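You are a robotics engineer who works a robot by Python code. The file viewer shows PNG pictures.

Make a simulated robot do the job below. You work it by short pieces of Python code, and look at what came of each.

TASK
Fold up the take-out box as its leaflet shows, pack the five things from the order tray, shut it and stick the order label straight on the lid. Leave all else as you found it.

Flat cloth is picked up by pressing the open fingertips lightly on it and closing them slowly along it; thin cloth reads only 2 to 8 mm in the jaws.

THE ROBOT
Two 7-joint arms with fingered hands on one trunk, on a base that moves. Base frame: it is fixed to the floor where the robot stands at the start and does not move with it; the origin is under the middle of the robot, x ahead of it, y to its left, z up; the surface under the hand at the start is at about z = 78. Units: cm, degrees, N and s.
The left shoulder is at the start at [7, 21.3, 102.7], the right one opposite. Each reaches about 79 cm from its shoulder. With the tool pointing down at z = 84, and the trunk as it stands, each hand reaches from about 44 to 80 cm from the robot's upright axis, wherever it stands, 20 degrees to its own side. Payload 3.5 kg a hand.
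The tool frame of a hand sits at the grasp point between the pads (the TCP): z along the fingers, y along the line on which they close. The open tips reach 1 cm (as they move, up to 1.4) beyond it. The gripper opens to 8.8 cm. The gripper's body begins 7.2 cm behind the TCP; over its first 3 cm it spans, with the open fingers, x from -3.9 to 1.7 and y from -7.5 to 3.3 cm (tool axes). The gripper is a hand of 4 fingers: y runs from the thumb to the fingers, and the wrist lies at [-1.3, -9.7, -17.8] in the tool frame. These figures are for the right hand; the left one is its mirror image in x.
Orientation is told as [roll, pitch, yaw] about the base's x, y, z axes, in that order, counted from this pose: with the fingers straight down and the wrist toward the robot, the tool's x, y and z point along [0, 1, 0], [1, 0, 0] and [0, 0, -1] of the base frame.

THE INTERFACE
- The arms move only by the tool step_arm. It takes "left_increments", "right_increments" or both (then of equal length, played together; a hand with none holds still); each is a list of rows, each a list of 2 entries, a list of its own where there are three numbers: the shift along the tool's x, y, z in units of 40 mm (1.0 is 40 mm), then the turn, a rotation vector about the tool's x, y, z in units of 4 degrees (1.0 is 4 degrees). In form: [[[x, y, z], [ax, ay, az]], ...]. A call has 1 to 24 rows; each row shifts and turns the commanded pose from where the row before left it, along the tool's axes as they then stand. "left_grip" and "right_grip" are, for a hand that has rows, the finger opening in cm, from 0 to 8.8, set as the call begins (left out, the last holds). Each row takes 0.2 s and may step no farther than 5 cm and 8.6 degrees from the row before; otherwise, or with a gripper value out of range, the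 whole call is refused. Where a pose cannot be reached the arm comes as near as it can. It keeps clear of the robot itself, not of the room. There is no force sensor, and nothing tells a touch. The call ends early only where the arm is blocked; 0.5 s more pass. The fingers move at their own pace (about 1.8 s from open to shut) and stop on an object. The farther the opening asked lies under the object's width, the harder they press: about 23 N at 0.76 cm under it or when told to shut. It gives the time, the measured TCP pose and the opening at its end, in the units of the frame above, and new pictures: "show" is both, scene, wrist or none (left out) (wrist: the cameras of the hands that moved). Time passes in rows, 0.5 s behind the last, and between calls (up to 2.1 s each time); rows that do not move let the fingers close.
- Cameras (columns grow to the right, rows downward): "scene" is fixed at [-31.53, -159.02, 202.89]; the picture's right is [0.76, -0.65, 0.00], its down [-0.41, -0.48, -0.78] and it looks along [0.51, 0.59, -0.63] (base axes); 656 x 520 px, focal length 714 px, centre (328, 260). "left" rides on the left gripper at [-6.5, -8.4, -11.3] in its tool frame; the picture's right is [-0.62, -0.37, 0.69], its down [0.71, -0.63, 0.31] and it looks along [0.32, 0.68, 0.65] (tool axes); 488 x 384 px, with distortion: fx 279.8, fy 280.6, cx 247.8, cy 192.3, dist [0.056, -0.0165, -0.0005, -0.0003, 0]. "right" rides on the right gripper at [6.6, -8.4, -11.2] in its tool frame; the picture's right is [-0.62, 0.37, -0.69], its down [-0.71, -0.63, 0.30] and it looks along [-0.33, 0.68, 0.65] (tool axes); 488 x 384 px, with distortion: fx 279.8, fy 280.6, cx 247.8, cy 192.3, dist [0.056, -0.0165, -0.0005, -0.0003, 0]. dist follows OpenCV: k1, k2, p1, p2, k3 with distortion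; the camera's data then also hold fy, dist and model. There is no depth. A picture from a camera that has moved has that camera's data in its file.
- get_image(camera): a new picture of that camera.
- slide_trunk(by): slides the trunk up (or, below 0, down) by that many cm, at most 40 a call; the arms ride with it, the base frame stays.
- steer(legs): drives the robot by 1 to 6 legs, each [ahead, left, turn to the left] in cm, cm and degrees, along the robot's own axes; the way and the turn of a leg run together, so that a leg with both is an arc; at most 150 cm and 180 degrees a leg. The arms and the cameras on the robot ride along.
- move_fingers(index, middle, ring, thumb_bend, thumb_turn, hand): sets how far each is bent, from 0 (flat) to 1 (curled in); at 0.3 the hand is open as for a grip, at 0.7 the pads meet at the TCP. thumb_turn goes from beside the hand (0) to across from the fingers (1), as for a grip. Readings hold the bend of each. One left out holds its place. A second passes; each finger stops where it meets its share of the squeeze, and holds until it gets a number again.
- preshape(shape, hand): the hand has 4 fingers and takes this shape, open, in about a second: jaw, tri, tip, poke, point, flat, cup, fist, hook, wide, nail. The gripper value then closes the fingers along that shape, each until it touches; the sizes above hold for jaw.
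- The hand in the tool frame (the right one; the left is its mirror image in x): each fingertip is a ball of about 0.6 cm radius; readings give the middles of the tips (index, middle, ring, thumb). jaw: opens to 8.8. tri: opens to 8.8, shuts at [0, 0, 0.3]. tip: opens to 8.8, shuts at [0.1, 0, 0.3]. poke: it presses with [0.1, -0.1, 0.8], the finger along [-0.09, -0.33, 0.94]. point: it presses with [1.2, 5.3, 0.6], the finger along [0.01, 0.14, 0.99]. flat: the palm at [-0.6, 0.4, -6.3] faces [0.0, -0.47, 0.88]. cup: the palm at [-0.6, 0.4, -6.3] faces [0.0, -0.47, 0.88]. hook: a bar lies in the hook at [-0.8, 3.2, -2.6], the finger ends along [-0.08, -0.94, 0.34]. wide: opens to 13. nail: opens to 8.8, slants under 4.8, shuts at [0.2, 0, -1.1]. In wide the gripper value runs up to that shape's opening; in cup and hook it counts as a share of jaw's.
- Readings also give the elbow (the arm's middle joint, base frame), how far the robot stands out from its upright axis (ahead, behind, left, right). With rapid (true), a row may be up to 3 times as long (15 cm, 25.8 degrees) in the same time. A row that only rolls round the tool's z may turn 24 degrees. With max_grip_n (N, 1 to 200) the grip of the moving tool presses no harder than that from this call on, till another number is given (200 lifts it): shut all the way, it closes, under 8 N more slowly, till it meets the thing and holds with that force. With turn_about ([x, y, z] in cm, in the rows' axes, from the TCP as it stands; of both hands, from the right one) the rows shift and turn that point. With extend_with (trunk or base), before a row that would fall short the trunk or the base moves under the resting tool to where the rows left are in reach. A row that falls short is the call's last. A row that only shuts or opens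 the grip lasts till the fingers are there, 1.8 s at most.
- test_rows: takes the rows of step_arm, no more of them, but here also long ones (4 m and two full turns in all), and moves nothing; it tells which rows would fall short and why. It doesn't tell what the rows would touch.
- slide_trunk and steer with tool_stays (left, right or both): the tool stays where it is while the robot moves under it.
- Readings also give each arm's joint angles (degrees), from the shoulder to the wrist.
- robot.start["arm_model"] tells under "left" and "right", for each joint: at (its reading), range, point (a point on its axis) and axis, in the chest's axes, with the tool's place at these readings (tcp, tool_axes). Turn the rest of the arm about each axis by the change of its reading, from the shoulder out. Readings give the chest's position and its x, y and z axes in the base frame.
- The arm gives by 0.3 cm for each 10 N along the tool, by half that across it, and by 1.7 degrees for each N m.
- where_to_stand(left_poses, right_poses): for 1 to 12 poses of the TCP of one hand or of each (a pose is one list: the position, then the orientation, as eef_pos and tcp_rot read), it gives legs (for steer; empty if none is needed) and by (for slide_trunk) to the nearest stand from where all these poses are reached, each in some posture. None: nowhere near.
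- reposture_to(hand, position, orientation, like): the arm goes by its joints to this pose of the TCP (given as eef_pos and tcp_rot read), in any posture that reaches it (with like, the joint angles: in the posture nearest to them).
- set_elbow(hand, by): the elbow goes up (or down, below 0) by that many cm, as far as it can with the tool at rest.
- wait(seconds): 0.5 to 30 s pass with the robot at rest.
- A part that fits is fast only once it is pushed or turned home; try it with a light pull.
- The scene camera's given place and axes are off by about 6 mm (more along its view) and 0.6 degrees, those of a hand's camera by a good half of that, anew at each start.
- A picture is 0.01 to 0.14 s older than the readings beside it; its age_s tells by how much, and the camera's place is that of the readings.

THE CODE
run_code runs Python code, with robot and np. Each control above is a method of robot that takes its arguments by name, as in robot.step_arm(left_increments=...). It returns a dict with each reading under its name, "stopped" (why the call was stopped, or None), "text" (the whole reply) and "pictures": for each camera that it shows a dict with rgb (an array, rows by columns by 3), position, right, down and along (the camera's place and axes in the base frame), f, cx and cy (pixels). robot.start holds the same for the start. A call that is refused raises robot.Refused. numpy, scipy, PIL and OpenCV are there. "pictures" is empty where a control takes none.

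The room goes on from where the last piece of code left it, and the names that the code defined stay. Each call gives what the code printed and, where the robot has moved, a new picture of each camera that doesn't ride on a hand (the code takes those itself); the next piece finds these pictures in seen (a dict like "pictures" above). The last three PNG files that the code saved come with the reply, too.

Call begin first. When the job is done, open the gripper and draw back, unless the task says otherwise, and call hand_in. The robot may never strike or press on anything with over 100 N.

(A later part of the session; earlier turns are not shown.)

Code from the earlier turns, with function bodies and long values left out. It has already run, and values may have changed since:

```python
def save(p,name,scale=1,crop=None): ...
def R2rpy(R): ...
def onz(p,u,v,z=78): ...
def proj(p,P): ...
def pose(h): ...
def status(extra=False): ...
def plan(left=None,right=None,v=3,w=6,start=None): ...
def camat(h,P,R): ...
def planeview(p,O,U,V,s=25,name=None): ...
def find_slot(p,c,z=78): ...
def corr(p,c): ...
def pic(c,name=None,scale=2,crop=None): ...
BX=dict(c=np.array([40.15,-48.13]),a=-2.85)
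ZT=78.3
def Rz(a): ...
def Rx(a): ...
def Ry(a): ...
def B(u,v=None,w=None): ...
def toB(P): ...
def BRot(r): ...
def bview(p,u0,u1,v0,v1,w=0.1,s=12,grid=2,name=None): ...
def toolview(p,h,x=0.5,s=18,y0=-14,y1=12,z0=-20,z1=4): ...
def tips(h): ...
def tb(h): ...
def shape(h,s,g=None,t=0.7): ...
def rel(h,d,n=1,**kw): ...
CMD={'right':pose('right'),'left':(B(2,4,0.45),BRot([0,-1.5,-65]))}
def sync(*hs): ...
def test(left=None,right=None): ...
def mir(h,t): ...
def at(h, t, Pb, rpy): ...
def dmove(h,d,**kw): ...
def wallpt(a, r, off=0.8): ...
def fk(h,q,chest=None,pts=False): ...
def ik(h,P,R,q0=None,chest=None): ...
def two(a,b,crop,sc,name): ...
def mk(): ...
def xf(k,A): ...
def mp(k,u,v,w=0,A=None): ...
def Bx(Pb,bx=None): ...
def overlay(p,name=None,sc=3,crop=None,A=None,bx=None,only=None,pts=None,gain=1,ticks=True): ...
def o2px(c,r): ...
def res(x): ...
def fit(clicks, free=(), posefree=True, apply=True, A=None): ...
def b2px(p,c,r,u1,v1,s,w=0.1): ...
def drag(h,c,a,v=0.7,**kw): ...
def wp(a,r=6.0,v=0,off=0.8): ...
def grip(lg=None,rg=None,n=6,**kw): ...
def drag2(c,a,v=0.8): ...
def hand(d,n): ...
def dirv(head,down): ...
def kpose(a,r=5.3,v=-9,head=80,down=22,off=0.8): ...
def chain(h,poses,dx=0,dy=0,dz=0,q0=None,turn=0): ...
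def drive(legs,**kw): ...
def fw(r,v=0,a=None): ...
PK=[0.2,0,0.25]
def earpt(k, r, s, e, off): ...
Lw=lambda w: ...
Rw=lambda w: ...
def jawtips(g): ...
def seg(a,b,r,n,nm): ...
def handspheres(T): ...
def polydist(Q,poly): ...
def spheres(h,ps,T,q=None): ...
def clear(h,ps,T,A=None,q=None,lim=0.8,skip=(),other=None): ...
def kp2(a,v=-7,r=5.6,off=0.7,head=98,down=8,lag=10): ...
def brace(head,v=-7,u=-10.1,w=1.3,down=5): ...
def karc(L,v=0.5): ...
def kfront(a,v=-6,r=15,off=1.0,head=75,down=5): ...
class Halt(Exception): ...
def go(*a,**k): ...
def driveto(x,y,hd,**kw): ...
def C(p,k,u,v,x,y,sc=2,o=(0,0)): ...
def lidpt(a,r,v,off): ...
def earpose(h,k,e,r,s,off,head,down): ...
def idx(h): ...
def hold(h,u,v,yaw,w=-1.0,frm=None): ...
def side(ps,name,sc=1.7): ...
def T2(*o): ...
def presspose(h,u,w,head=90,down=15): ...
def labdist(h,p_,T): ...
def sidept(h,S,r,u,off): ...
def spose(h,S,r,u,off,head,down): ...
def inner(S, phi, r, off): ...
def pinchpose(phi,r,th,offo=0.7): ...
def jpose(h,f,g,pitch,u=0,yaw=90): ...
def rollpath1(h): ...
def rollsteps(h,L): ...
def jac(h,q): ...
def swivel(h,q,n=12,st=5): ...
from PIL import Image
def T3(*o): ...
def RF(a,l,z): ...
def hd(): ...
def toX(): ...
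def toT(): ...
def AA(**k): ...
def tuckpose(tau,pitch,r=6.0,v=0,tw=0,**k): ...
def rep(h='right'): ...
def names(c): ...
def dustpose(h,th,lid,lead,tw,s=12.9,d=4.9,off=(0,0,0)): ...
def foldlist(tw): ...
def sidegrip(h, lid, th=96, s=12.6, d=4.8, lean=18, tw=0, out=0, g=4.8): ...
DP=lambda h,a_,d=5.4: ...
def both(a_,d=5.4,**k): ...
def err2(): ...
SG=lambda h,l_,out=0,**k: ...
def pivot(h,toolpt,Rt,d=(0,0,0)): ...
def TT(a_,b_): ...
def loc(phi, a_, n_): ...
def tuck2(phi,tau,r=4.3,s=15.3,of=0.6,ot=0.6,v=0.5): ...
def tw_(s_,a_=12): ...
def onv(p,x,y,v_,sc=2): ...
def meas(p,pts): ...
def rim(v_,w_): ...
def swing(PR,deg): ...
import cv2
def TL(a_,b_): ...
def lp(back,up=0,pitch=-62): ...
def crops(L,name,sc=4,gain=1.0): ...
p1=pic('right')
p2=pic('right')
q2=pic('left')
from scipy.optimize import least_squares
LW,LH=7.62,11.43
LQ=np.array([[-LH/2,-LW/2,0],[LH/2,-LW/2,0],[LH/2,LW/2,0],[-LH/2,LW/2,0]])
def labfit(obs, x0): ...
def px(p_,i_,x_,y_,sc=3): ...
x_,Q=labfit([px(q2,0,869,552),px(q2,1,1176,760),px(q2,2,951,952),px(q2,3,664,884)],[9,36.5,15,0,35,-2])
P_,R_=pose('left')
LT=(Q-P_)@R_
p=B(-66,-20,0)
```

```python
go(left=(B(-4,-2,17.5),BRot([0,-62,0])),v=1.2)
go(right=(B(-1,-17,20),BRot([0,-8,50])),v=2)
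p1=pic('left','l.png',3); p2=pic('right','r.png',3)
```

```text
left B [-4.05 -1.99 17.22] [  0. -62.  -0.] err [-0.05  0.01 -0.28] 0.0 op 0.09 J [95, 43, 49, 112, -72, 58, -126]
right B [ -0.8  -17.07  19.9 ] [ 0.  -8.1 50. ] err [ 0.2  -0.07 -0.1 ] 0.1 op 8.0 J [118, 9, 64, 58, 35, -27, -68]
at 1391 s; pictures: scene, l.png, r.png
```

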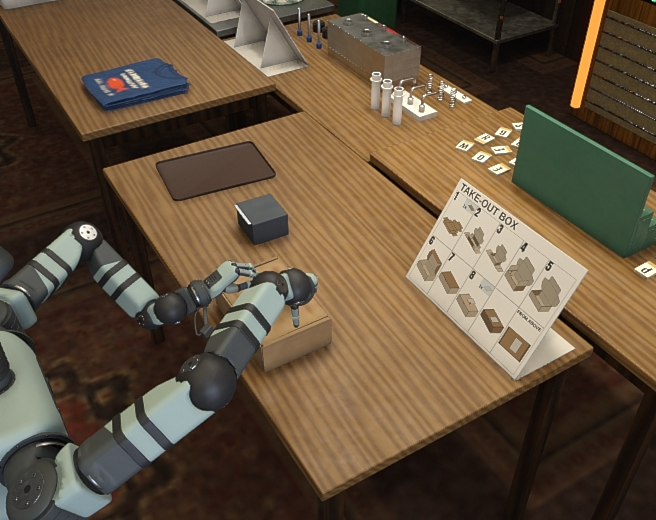

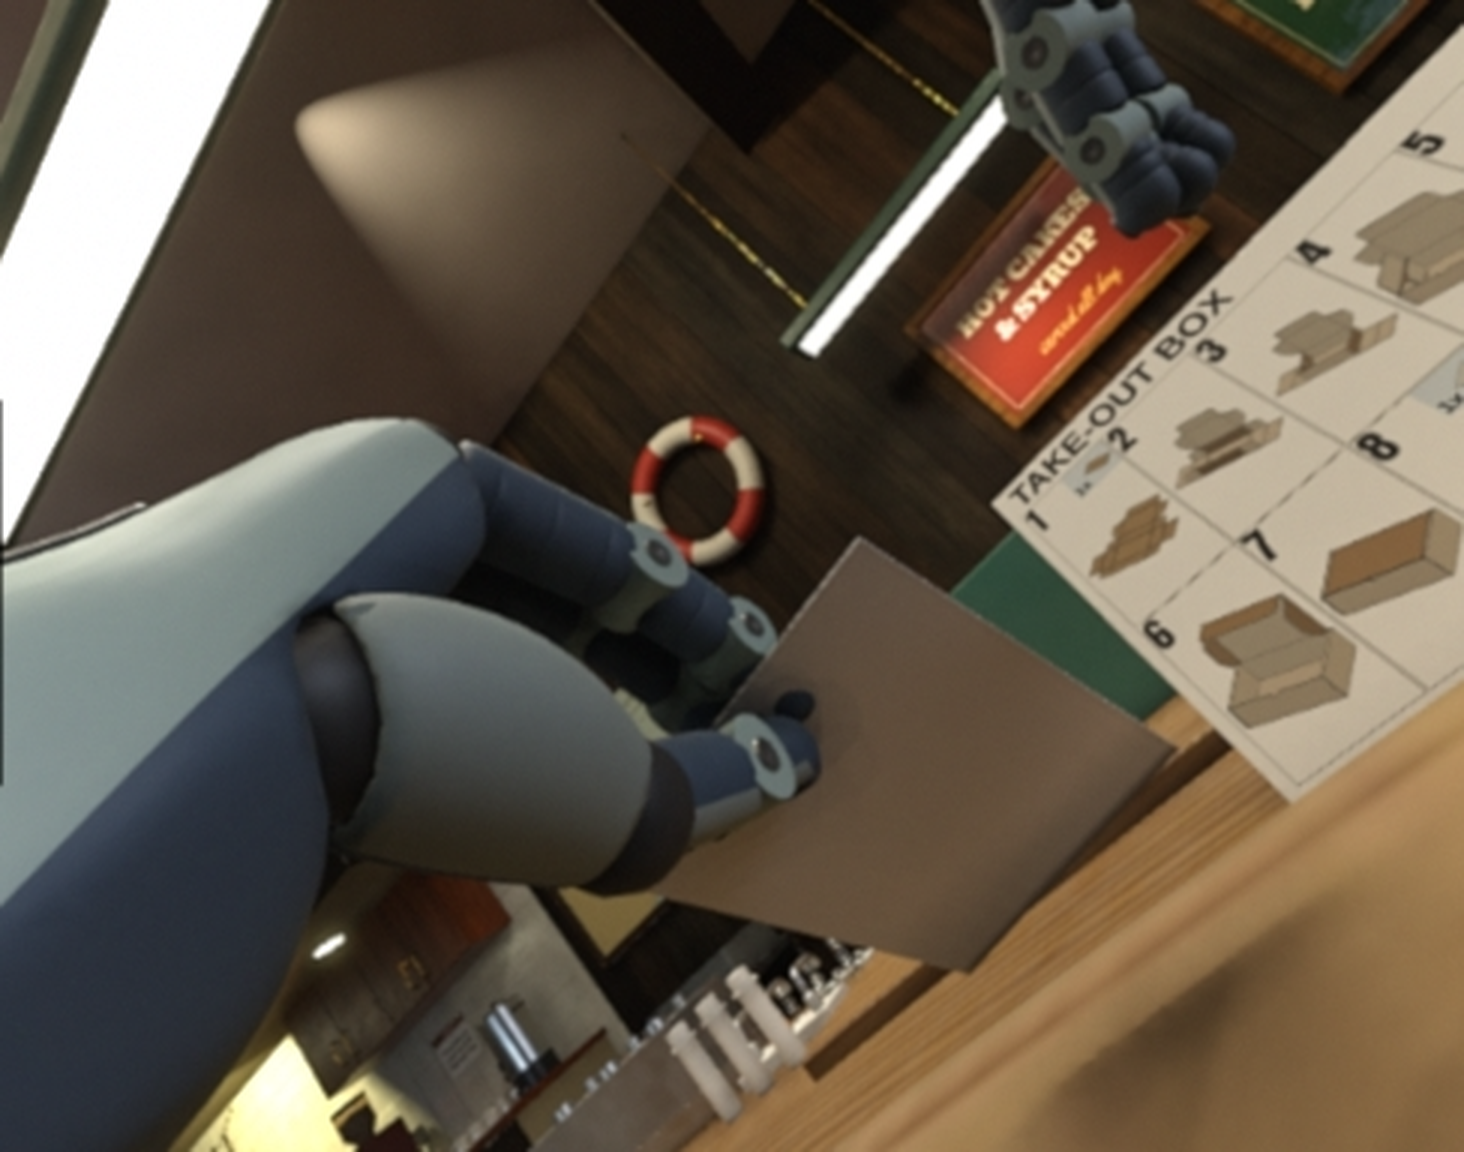

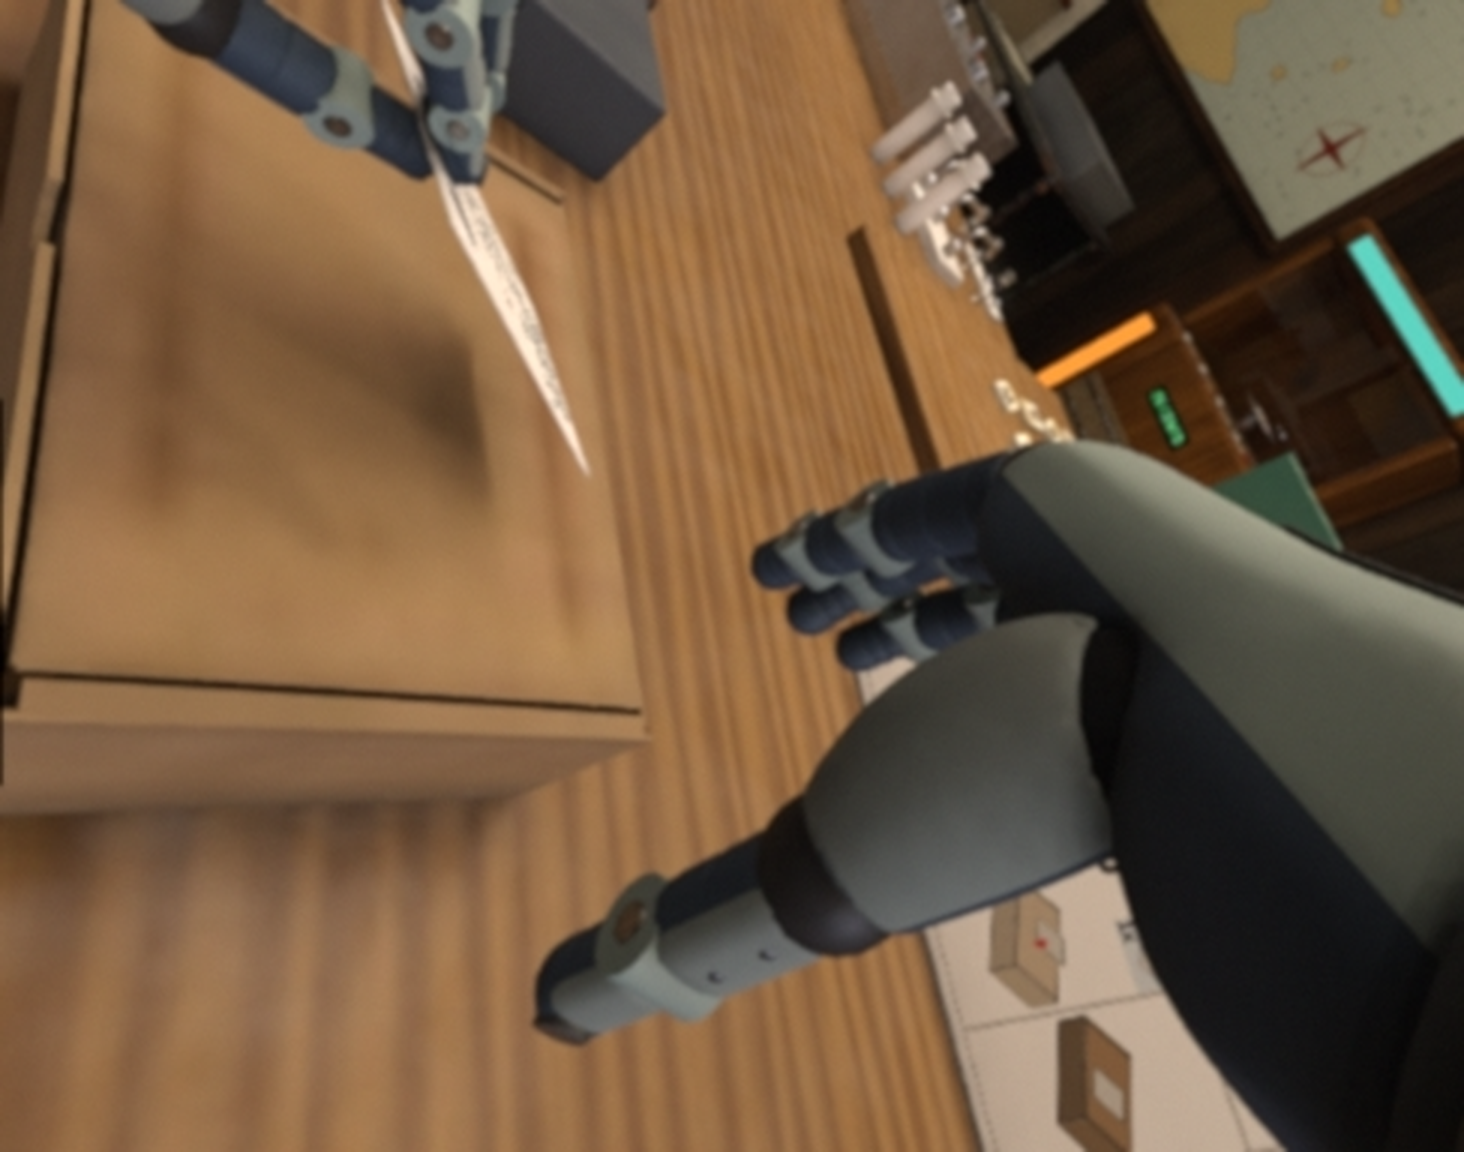

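```python
x_,Q=labfit([px(p1,0,859,537),px(p1,1,1176,748),px(p1,2,968,972),px(p2,1,590,476)],[0,-2,14,0,35,0])
print(np.round([toB(q_) for q_ in Q],2)); print([np.round(np.array(proj(p2,q_)).ravel()[:2]*3) for q_ in Q],[np.round(np.array(proj(p1,q_)).ravel()[:2]*3) for q_ in Q])
P_,R_=pose('left'); LT=(Q-P_)@R_; print(np.round(LT,2)); print((tips('left')-P_)@R_)
bview(p2,-12,12,-16,16,w=8.35,s=30,grid=2,name='a.png')
```

```text
label [-0.02 -1.74 14.64 -8.   36.96  1.32] res [ 0.  -0.  -0.5  0.1  0.2 -0.1 -0.3  0.6]
[[-4.18 -5.61 18.5 ]
 [ 4.95 -5.4  11.63]
 [ 4.14  2.13 10.78]
 [-4.99  1.92 17.66]]
[array([456., 224.]), array([588., 477.]), array([530., 306.]), array([381., -11.])] [array([858., 536.]), array([1173.,  747.]), array([967., 971.]), array([601., 868.])]
[[-3.85  1.01 -0.61]
 [-3.62 -0.75 10.69]
 [ 3.91 -1.87 10.36]
 [ 3.68 -0.11 -0.93]]
[[-0.59  0.49  0.34]
 [ 0.79  0.14  0.22]
 [ 2.05 -0.39 -5.47]
 [ 0.06 -0.47  0.11]]
at 1391 s; pictures: a.png
```

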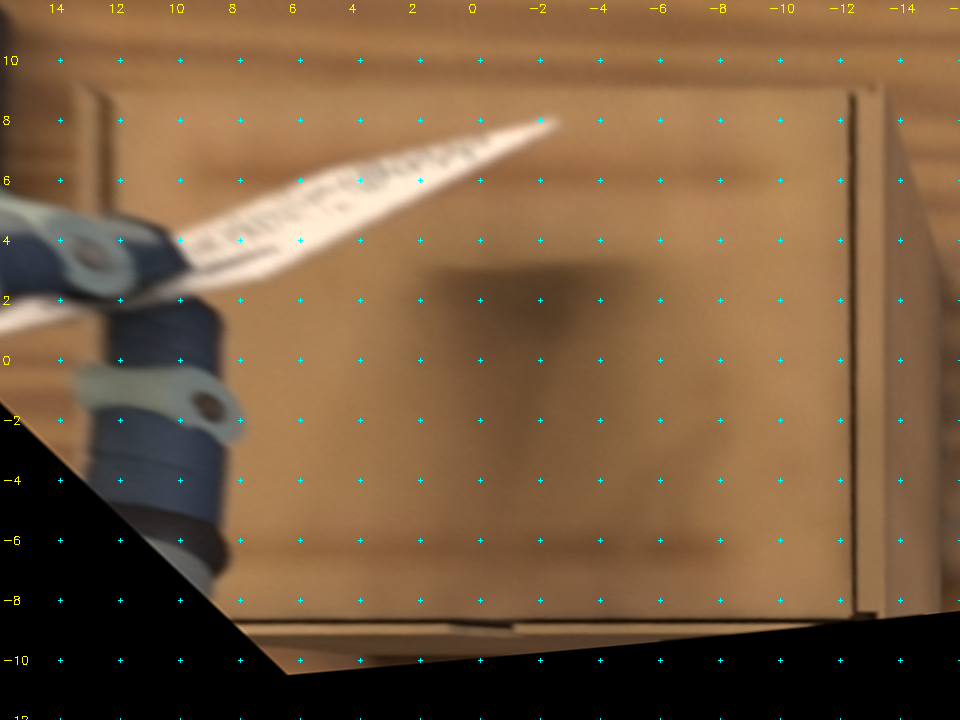

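```python
def lframe(LT):
    ex=(LT[1]+LT[2]-LT[0]-LT[3]); ex/=np.linalg.norm(ex); ey=(LT[2]+LT[3]-LT[0]-LT[1]); ey-=ex*(ey@ex); ey/=np.linalg.norm(ey)
    return np.c_[ex,ey,np.cross(ex,ey)],(LT[1]+LT[2])/2
RLt,FEt=lframe(LT)
LIDW=8.33; UC,VC,YW=0.15,-2.0,0.2
def lay(tilt,gap):
    Rw=Rz(BX['a']+YW)@Ry(tilt); R_=Rw@RLt.T
    return (B(UC+LH/2,VC,LIDW+gap)-R_@FEt,R_)
def lay2(tilt,extra):   # label at this tilt about its far edge, the hand pitched up by extra about the pinch
    P_,R_=lay(tilt,0.0); pc=np.array([0.1,0,0.2]); c_=P_+R_@pc
    Q_=Rz(BX['a'])@Ry(extra)@Rz(-BX['a']); return (c_-Q_@R_@pc,Q_@R_)
LP=[lay(35,3),lay(35,0.6),lay(35,0),lay2(27,10),lay2(18,24),lay2(10,37)]
for p_ in LP: print(np.round(toB(p_[0]),2),np.round(R2rpy(Rz(-BX['a'])@p_[1]),1))
RPp=BRot([0,-20,80]); press=(B(4.7,-2,9.3),RPp)
for dx,dy,tn in [(0,0,0),(4,0,15),(7,0,20),(4,-4,15),(7,-5,12)]:
    print(dx,dy,tn,[(x[2],x[1]) for x in chain('left',LP,dx=dx,dy=dy,turn=tn)],chain('right',[press],dx=dx,dy=dy,turn=tn))
```

```text
[-3.   -1.92 17.15] [ 14.3 -62.7 -18.5]
[-3.   -1.92 14.75] [ 14.3 -62.7 -18.5]
[-3.   -1.92 14.15] [ 14.3 -62.7 -18.5]
[-3.71 -1.92 12.9 ] [ 13.  -60.8 -17.4]
[-4.29 -1.92 11.39] [ 10.4 -56.  -15.2]
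[-4.59 -1.92  9.99] [  8.4 -51.1 -13.5]
0 0 0 [(24, np.float64(0.0)), (21, np.float64(0.0)), (21, np.float64(0.0)), (22, np.float64(0.0)), (29, np.float64(0.0)), (32, np.float64(0.0))] [([90, -16, 55, 11, 0, -50, -76], np.float64(6.1), 7)]
4 0 15 [(28, np.float64(0.0)), (24, np.float64(0.0)), (24, np.float64(0.0)), (24, np.float64(0.0)), (32, np.float64(0.0)), (37, np.float64(0.0))] [([97, 13, 64, 44, 12, -39, -86], np.float64(0.0), 36)]
7 0 20 [(25, np.float64(0.0)), (22, np.float64(0.0)), (22, np.float64(0.0)), (23, np.float64(0.0)), (30, np.float64(0.0)), (35, np.float64(0.0))] [([102, 30, 63, 68, 13, -27, -85], np.float64(0.0), 53)]
4 -4 15 [(29, np.float64(0.0)), (25, np.float64(0.0)), (25, np.float64(0.0)), (26, np.float64(0.0)), (33, np.float64(0.0)), (35, np.float64(0.0))] [([96, 6, 63, 36, 12, -40, -84], np.float64(0.0), 29)]
7 -5 12 [(21, np.float64(0.0)), (20, np.float64(0.0)), (21, np.float64(0.0)), (23, np.float64(0.0)), (26, np.float64(0.0)), (25, np.float64(0.0))] [([98, 6, 65, 47, 13, -33, -84], np.float64(0.0), 29)]
at 1391 s; pictures: none, as the robot has not moved
```

```python
go(left=lay(35,5),v=0.8,w=2.5)
drive([[6,0,18]],tool_stays='both'); sync()
print(test(left=LP))
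go(left=lay(35,2.0),v=0.6,w=2.5)
go(right=(B(8,-15,18),BRot([0,-8,75])),v=1.5)
p1=pic('left','l.png',3); p2=pic('right','r.png',3)
```

```text
left B [-2.97 -1.98 19.19] [ 13.8 -62.8 -17.8] err [ 0.03 -0.06  0.04] 0.3 op 0.03 J [102, 47, 48, 112, -57, 50, -117]
[-22.04, -61.93, 9.2] None
every row is in reach
True
left B [-2.77 -1.78 16.27] [ 14.3 -62.7 -18.5] err [0.23 0.14 0.12] 0.0 op 0.03 J [94, 24, 52, 106, -61, 50, -120]
right B [  7.91 -14.74  18.15] [ 0.2 -8.  74.9] err [-0.09  0.26  0.15] 0.2 op 8.0 J [118, 29, 56, 56, 32, -46, -90]
at 1401 s; pictures: scene, l.png, r.png
```

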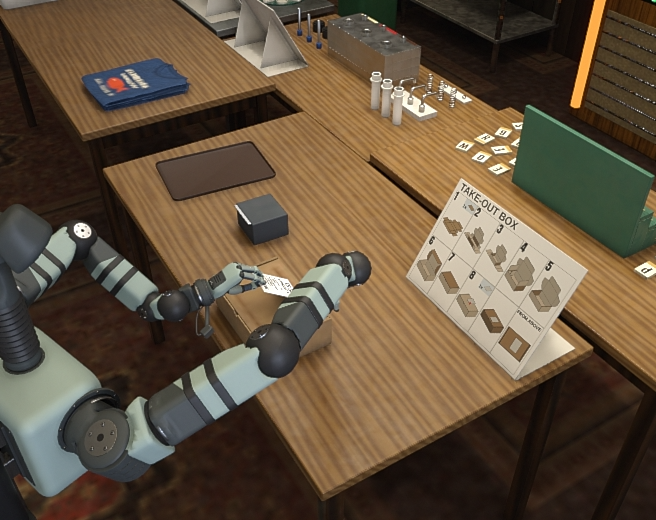

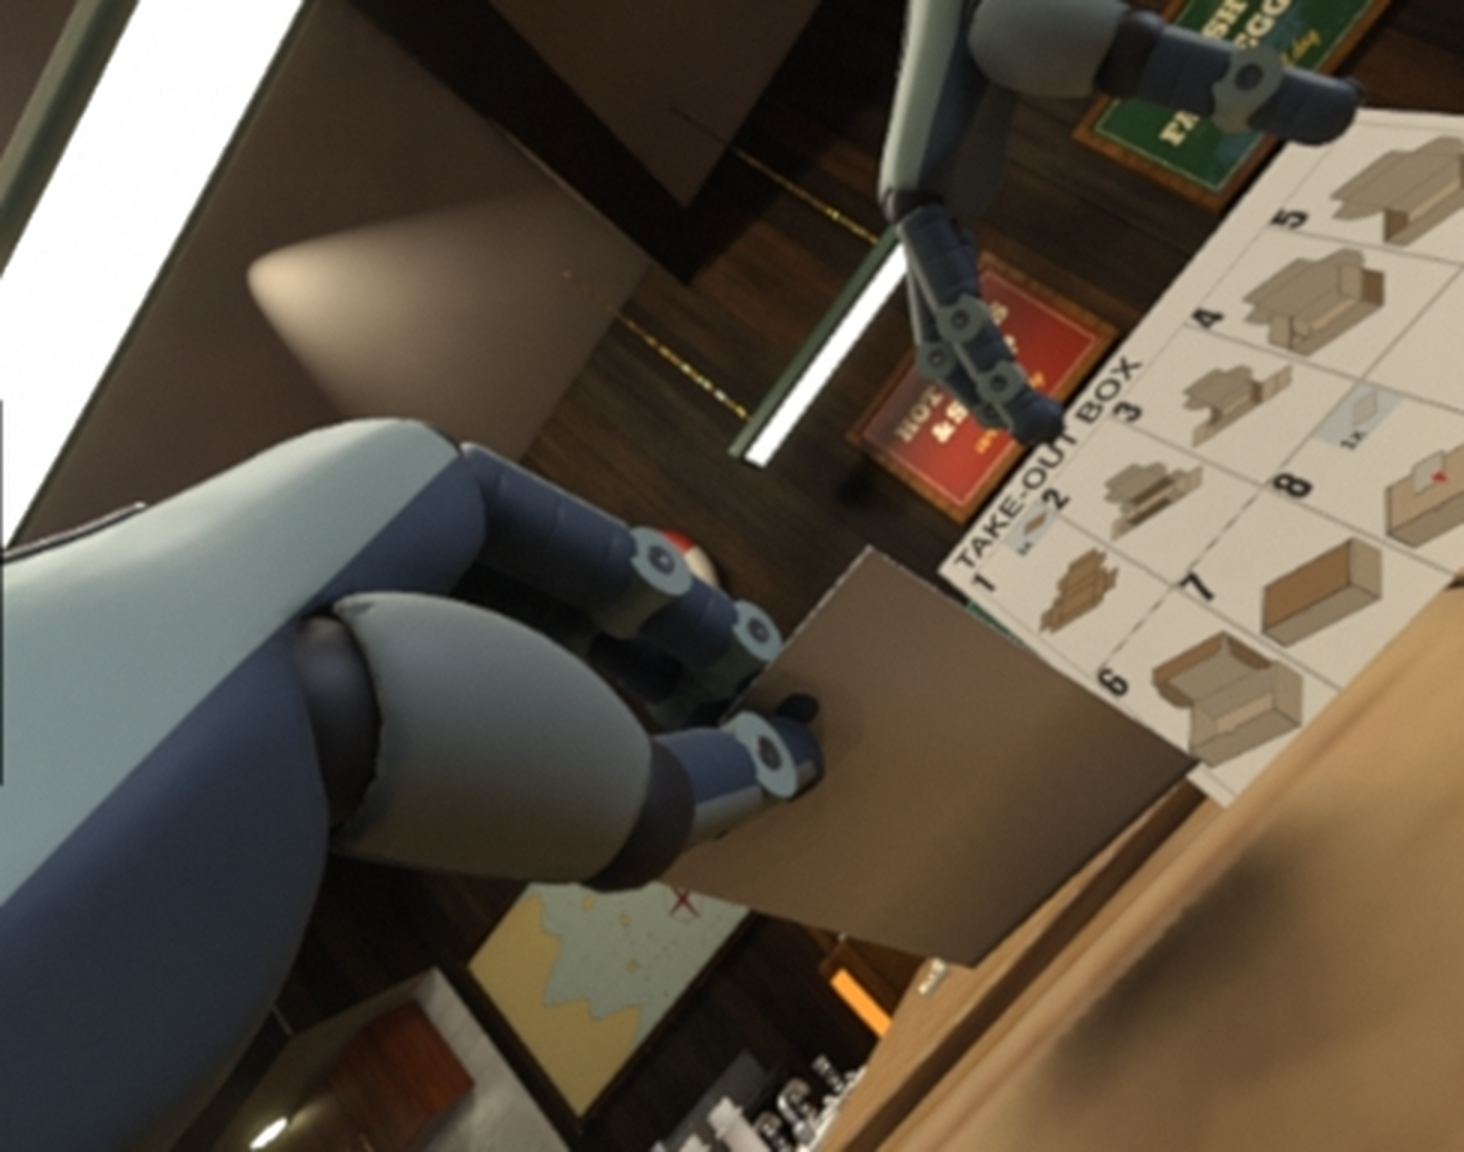

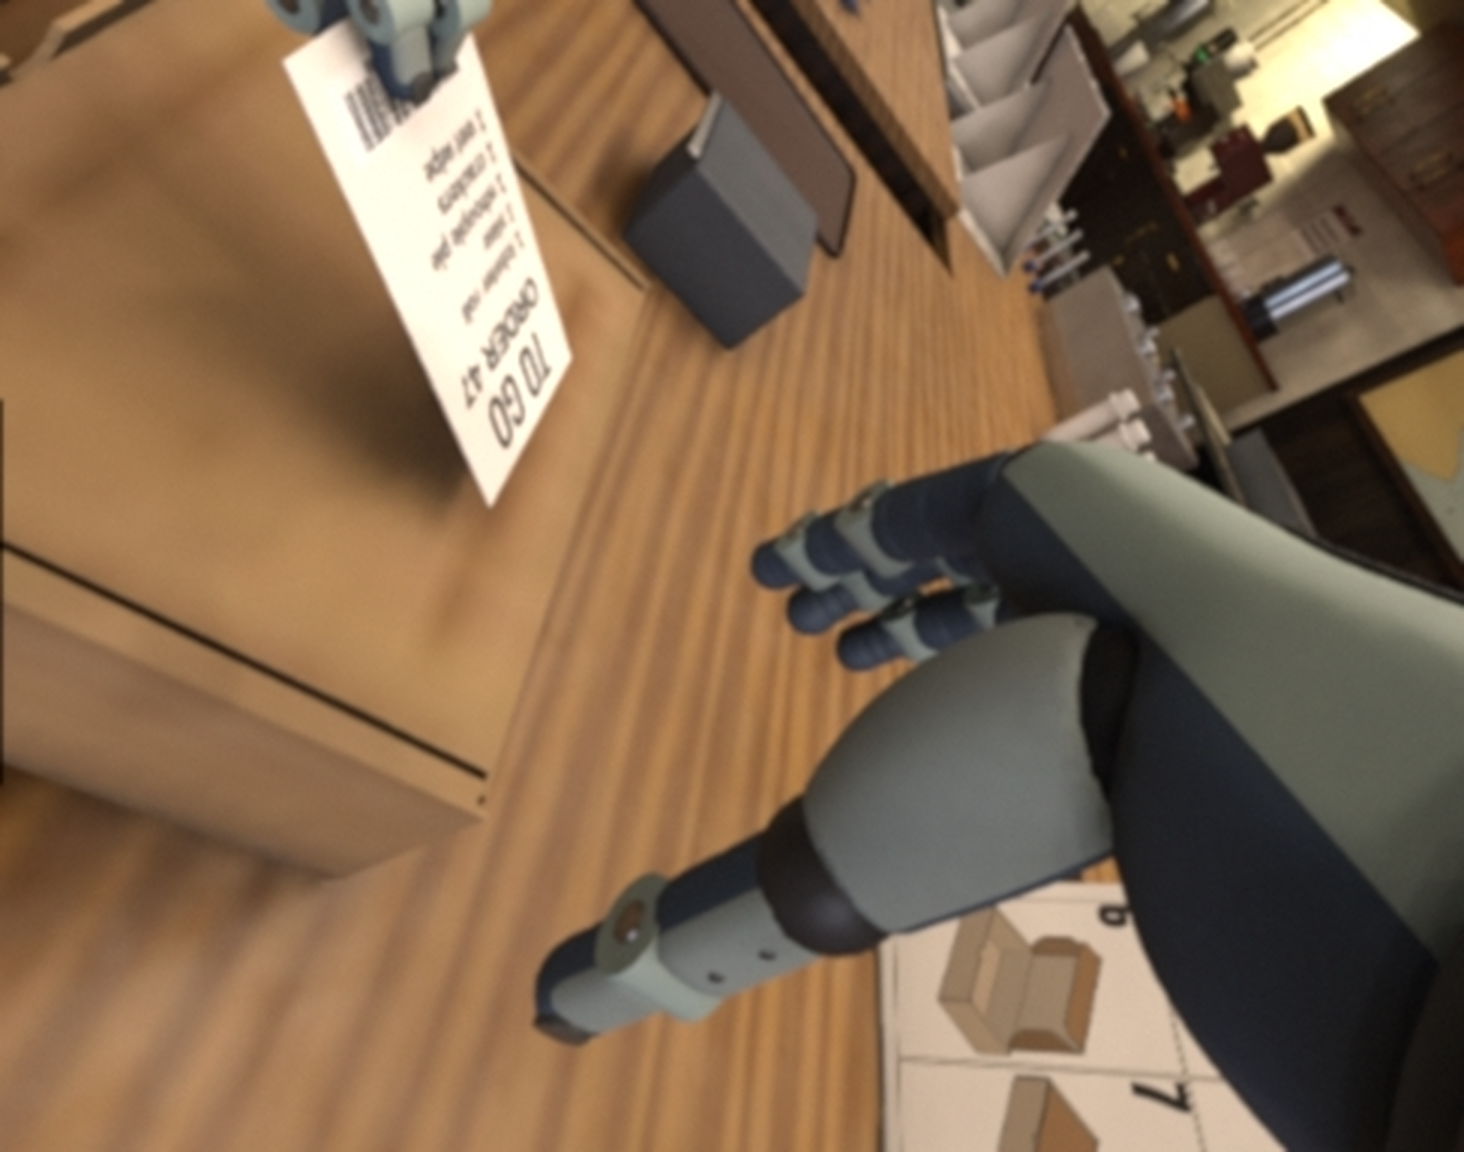

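```python
x_,Q=labfit([px(p1,0,869,546),px(p1,1,1199,762),px(p1,2,975,968),px(p2,0,284,62),px(p2,1,490,508),px(p2,2,572,356)],[0,-2,14,0,35,0])
print(np.round([toB(q_) for q_ in Q],2))
for n_,a_,b_ in [('gapR0',0,544),('gapR1',486,775),('gapL0',521,168),('gapL1',643,291),('back0',493,760),('back1',640,310)]:
    print(n_,np.round(toB(onz(p2,(a_+.5)/3-.5,(b_+.5)/3-.5,z=ZT+8.35)),2))
P_,R_=pose('left'); LT=(Q-P_)@R_; print(np.round(LT,2))
```

```text
label [ 1.23 -1.67 13.5   4.27 36.21 -0.68] res [ 0.1  0.2 -0.3 -0.3 -0.6 -0.4  0.2  0.4 -0.5 -0.5 -1.   0.5]
[[-3.59 -5.41 16.65]
 [ 5.63 -5.52  9.9 ]
 [ 6.06  2.07 10.36]
 [-3.16  2.18 17.11]]
gapR0 [ -2.37 -12.33   8.35]
gapR1 [  9.02 -12.23   8.35]
gapL0 [ 1.99 12.74  8.35]
gapL1 [ 8.97 12.57  8.35]
back0 [  9.08 -11.75   8.35]
back1 [ 9.11 11.16  8.35]
[[-3.65  0.49 -0.76]
 [-3.62 -1.48 10.5 ]
 [ 3.98 -1.99 10.38]
 [ 3.95 -0.02 -0.87]]
at 1401 s; pictures: none, as the robot has not moved
```

```python
RLt,FEt=lframe(LT); UC,VC,YW=0.2,-1.85,0.0
e0=pose('left')[0]-CMD['left'][0]
go(left=lay(35,0.6),v=0.3,w=1.5)
p1=pic('left'); p2=pic('right')
P_,R_=pose('left'); Qp=P_+LT@R_.T
print(np.round([toB(q_) for q_ in Qp],2))
def zoomq(p_,Q,name,r=14,sc=10):
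    T_=[]
    for q_ in Q:
        a_,b_=np.array(proj(p_,q_)).ravel()[:2]; a0,b0=int(round(a_))-r,int(round(b_))-r
        im=np.zeros((2*r,2*r,3),np.uint8); 
        pad=np.pad(p_['rgb'],((200,200),(200,200),(0,0))); im=pad[b0+200:b0+200+2*r,a0+200:a0+200+2*r]
        im=np.array(Image.fromarray(im).resize((2*r*sc,2*r*sc),Image.BICUBIC))
        cv2.drawMarker(im,(int((a_-a0+.5)*sc),int((b_-b0+.5)*sc)),(255,0,0),cv2.MARKER_CROSS,14,1); T_.append(im)
    return np.hstack(T_)
Image.fromarray(np.vstack([zoomq(p1,Qp,''),zoomq(p2,Qp,'')])).save('a.png')
```

```text
left B [-2.84 -1.81 14.9 ] [  7.5 -64.5  -9.1] err [-0.03  0.18 -0.02] 0.2 op 0.03 J [89, 20, 52, 103, -71, 52, -125]
[[-3.47 -5.48 15.46]
 [ 5.87 -5.46  8.88]
 [ 5.86  2.16  8.89]
 [-3.48  2.14 15.48]]
at 1402 s; pictures: scene, a.png
```

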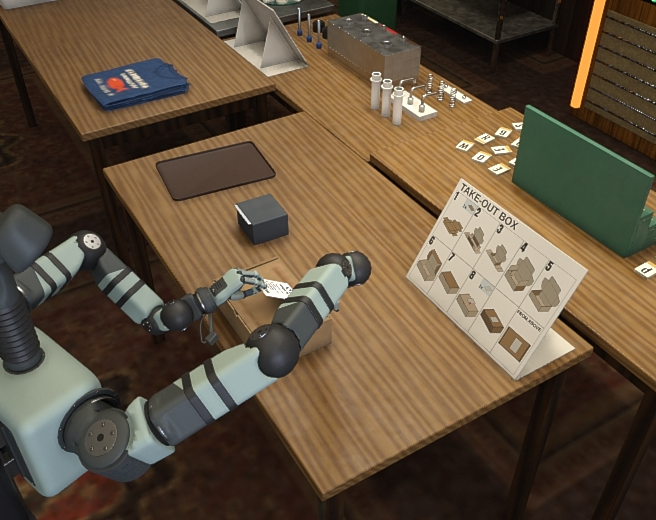

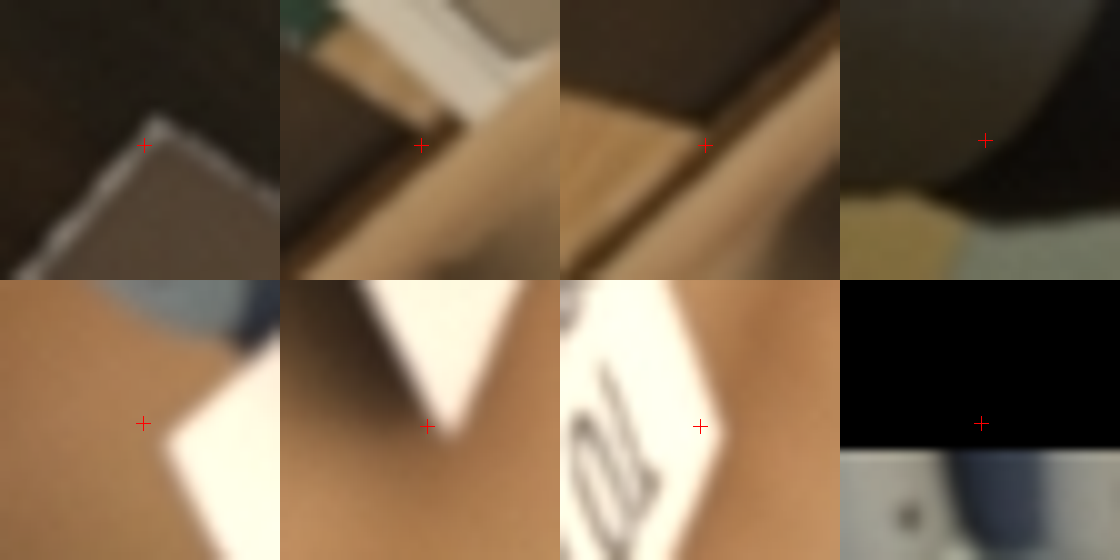

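```python
go(left=[lay(35,0),lay2(27,10)],v=0.25,w=2,touch=True); q1=pic('right')
go(left=[lay2(18,24),lay2(11,36)],v=0.25,w=2.5,touch=True)
p1=pic('left'); p2=pic('right')
print(tb('left'))
side([q1,p2],'r.png'); save(p1,'l.png',2); bview(p2,-12,12,-16,16,w=8.35,s=30,grid=2,name='a.png')
```

```text
left B [-3.52 -1.86 13.03] [  6.5 -63.2  -8.2] err [ 0.03  0.13 -0.05] 0.5 op 0.03 J [87, 20, 50, 103, -72, 52, -126]
left B [-4.33 -1.8  10.41] [  3.9 -53.3  -6.1] err [0.12 0.19 0.04] 0.6 op 0.03 J [89, 24, 54, 108, -55, 57, -115]
[[-3.99 -2.53 10.42]
 [-3.87 -1.09 10.49]
 [-8.85  0.36 13.44]
 [-4.58 -1.75  9.74]]
at 1407 s; pictures: scene, r.png, l.png, a.png
```

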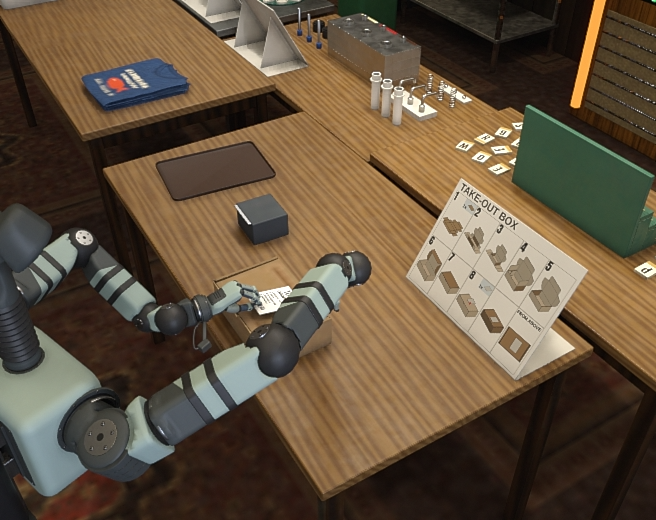

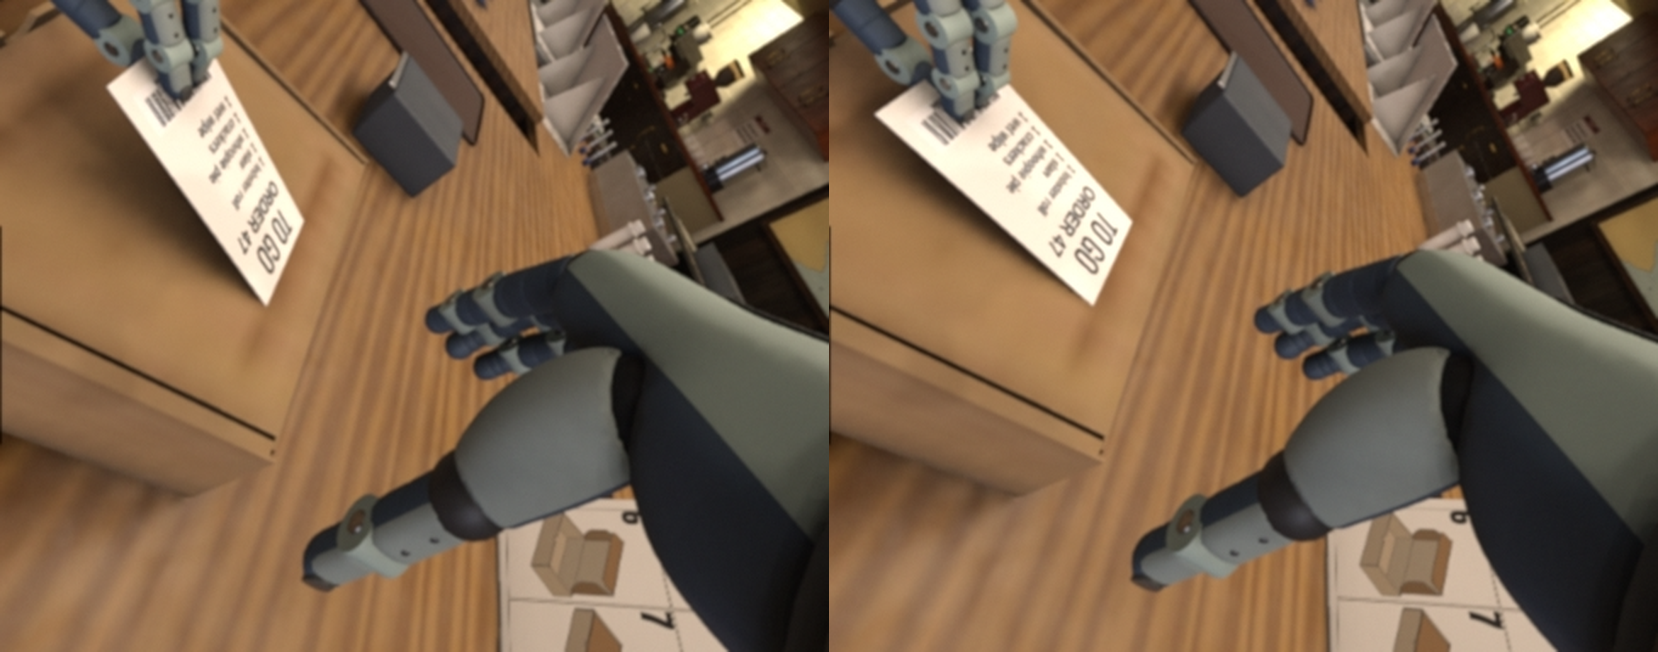

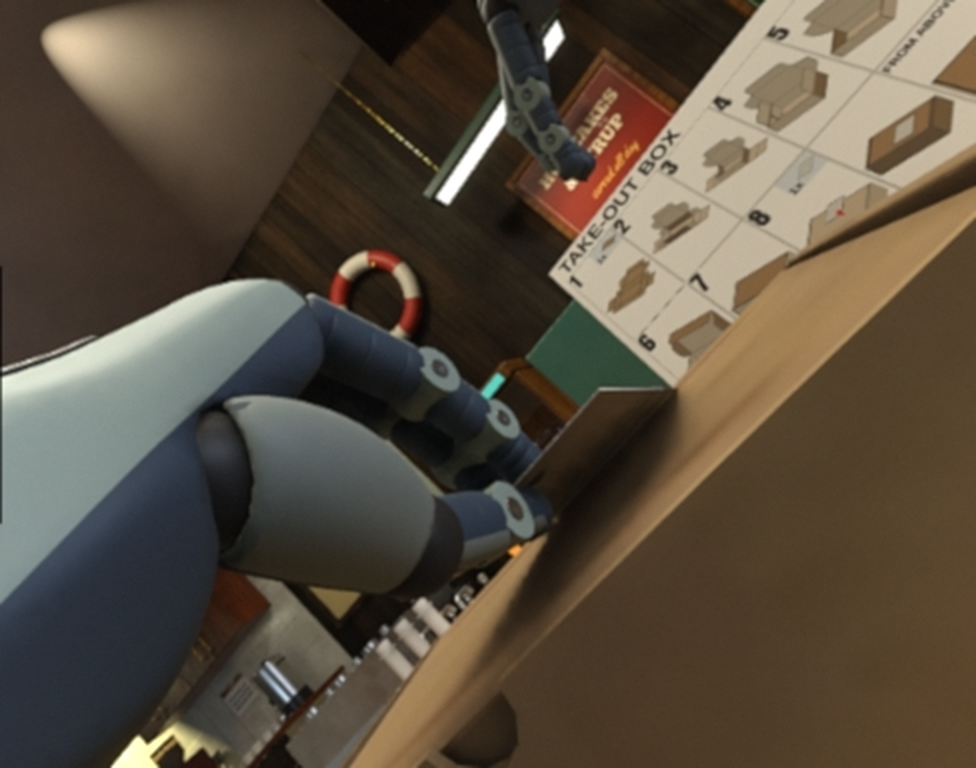

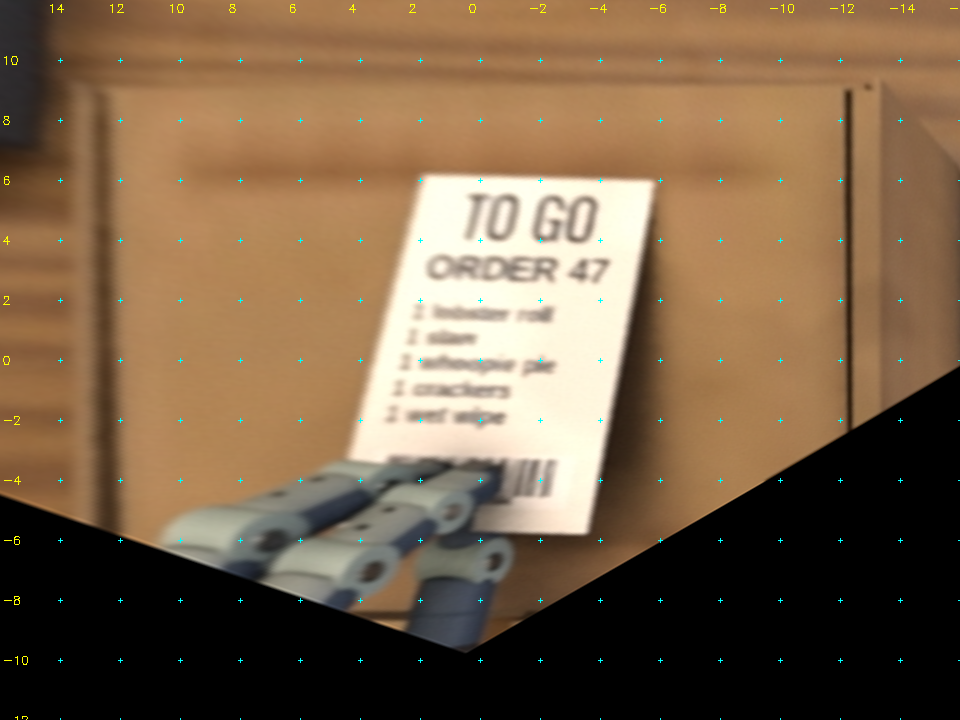

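```python
from scipy.ndimage import map_coordinates
def edgepts(p_,A3,B3,n=25,half=5,lo=0.12,hi=0.88,ch=2):
    # sub-pixel edge points near the projected segment A3-B3 (largest gradient across it)
    im=p_['rgb'][:,:,ch].astype(float); out=[]
    for t_ in np.linspace(lo,hi,n):
        a_=np.array(proj(p_,A3+(B3-A3)*t_)).ravel()[:2]; b_=np.array(proj(p_,A3+(B3-A3)*(t_+.01))).ravel()[:2]
        d_=(b_-a_)/np.linalg.norm(b_-a_); n_=np.array([-d_[1],d_[0]]); s_=np.linspace(-half,half,10*half+1)
        xy=a_[None]+s_[:,None]*n_; 
        if xy.min()<1 or xy[:,0].max()>486 or xy[:,1].max()>382: continue
        g_=np.abs(np.gradient(map_coordinates(im,[xy[:,1],xy[:,0]],order=3))); w_=np.maximum(g_-0.5*g_.max(),0)
        out.append(a_+n_*(w_@s_)/w_.sum())
    return np.array(out)
def lineon(p_,E,w_=8.35):
    X=np.array([toB(onz(p_,a_,b_,z=ZT+w_))[:2] for a_,b_ in E]); c_=X.mean(0); d_=np.linalg.svd(X-c_)[2][0]
    an=np.degrees(np.arctan2(d_[1],d_[0])); return np.round(c_,2),round((an+45)%90-45,2),round(float(np.std((X-c_)@[-d_[1],d_[0]])),3)
print('far',lineon(p2,edgepts(p2,B(6.0,-5.8,8.35),B(6.17,2,8.35))))
x_,Q=labfit([px(p1,0,599,388,2),px(p1,1,672,388,2),px(p2,0,875-829,113,1.7),px(p2,1,1094-829,306,1.7),px(p2,2,1133-829,222,1.7)],[0,-2,9.3,0,10,0])
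print(np.round([toB(q_) for q_ in Q],2))
```

```text
far (array([ 6.1, -1.9]), np.float64(-1.39), 0.007)
label [ 0.46 -1.96  9.48 -0.36  9.8  -1.13] res [-1.3  0.2  0.4 -0.1 -0.9  1.5  0.4  0.  -0.2 -0.3]
[[-5.24 -5.66 10.48]
 [ 6.02 -5.88  8.53]
 [ 6.16  1.74  8.49]
 [-5.1   1.96 10.43]]
at 1407 s; pictures: none, as the robot has not moved
```

```python
P_,R_=CMD['left']; 
go(left=(P_+B(-0.22,-0.1,0)-B(0,0,0),Rz(1.4)@R_),v=0.1,w=0.7,touch=True)
p2=pic('right')
print('far',lineon(p2,edgepts(p2,B(5.9,-5.7,8.35),B(5.9,1.9,8.35))))
print('lid back',lineon(p2,edgepts(p2,B(9.15,-12,8.35),B(9.15,12,8.35),half=3,ch=0)))
bview(p2,-12,12,-16,16,w=8.35,s=30,grid=2,name='a.png')
```

```text
left B [-4.71 -1.98 10.39] [  4.5 -53.3  -5.3] err [-0.03  0.12  0.02] 0.6 op 0.03 J [89, 23, 53, 108, -58, 59, -118]
far (array([ 5.86, -1.91]), np.float64(-0.89), 0.003)
lid back (array([9.24, 0.05]), np.float64(-0.49), 0.063)
at 1408 s; pictures: scene, a.png
```

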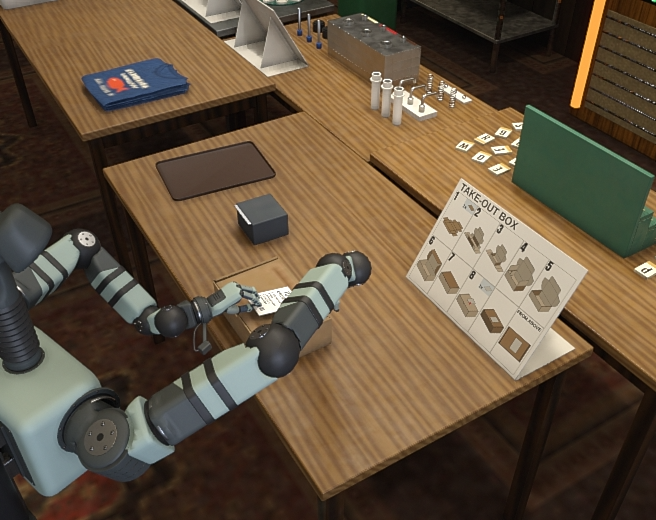

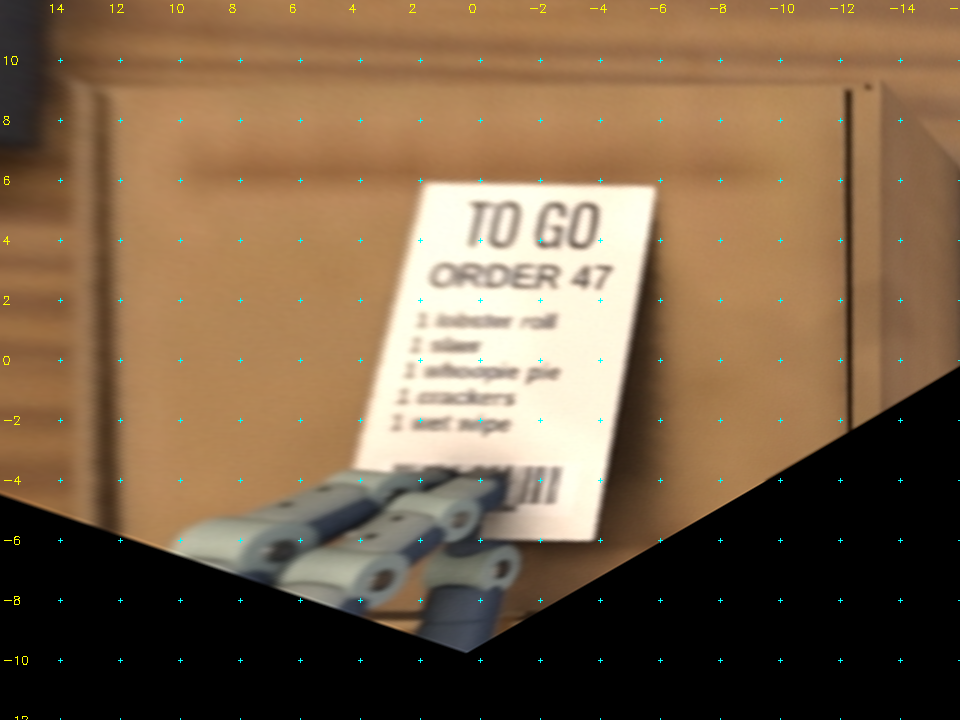

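```python
print(status())
```

```text
l [35.24, -54.41, 88.69] [4.5, -53.3, -14.7] op 0.03 J [88.6, 23.1, 53.0, 108.3, -57.9, 58.6, -117.9] el [7.52, -25.91, 102.31]
r [45.64, -69.1, 96.45] [0.1, -8.0, 65.4] op 8.0 J [117.7, 29.5, 55.8, 56.5, 32.3, -45.6, -89.6] el [14.57, -90.27, 115.96]
t 1407.9 base [-22.05, -61.93, 9.2] chest [-21.75, -62.0, 104.69] stopped None
None
at 1408 s; pictures: none, as the robot has not moved
```

```python
print(PK)
pl=pic('left','L.png'); pr=pic('right','R.png'); ps=pic('scene','S.png')
print(tb('left')); print(tb('right'))
```

```text
[0.2, 0, 0.25]
[[-4.35 -2.7  10.4 ]
 [-4.18 -1.28 10.58]
 [-9.27  0.07 13.43]
 [-4.96 -1.93  9.72]]
[[  8.74 -10.2   18.47]
 [ 10.   -10.57  18.41]
 [ 11.35 -11.    18.75]
 [  6.75 -19.15  17.25]]
at 1408 s; pictures: L.png, R.png, S.png
```

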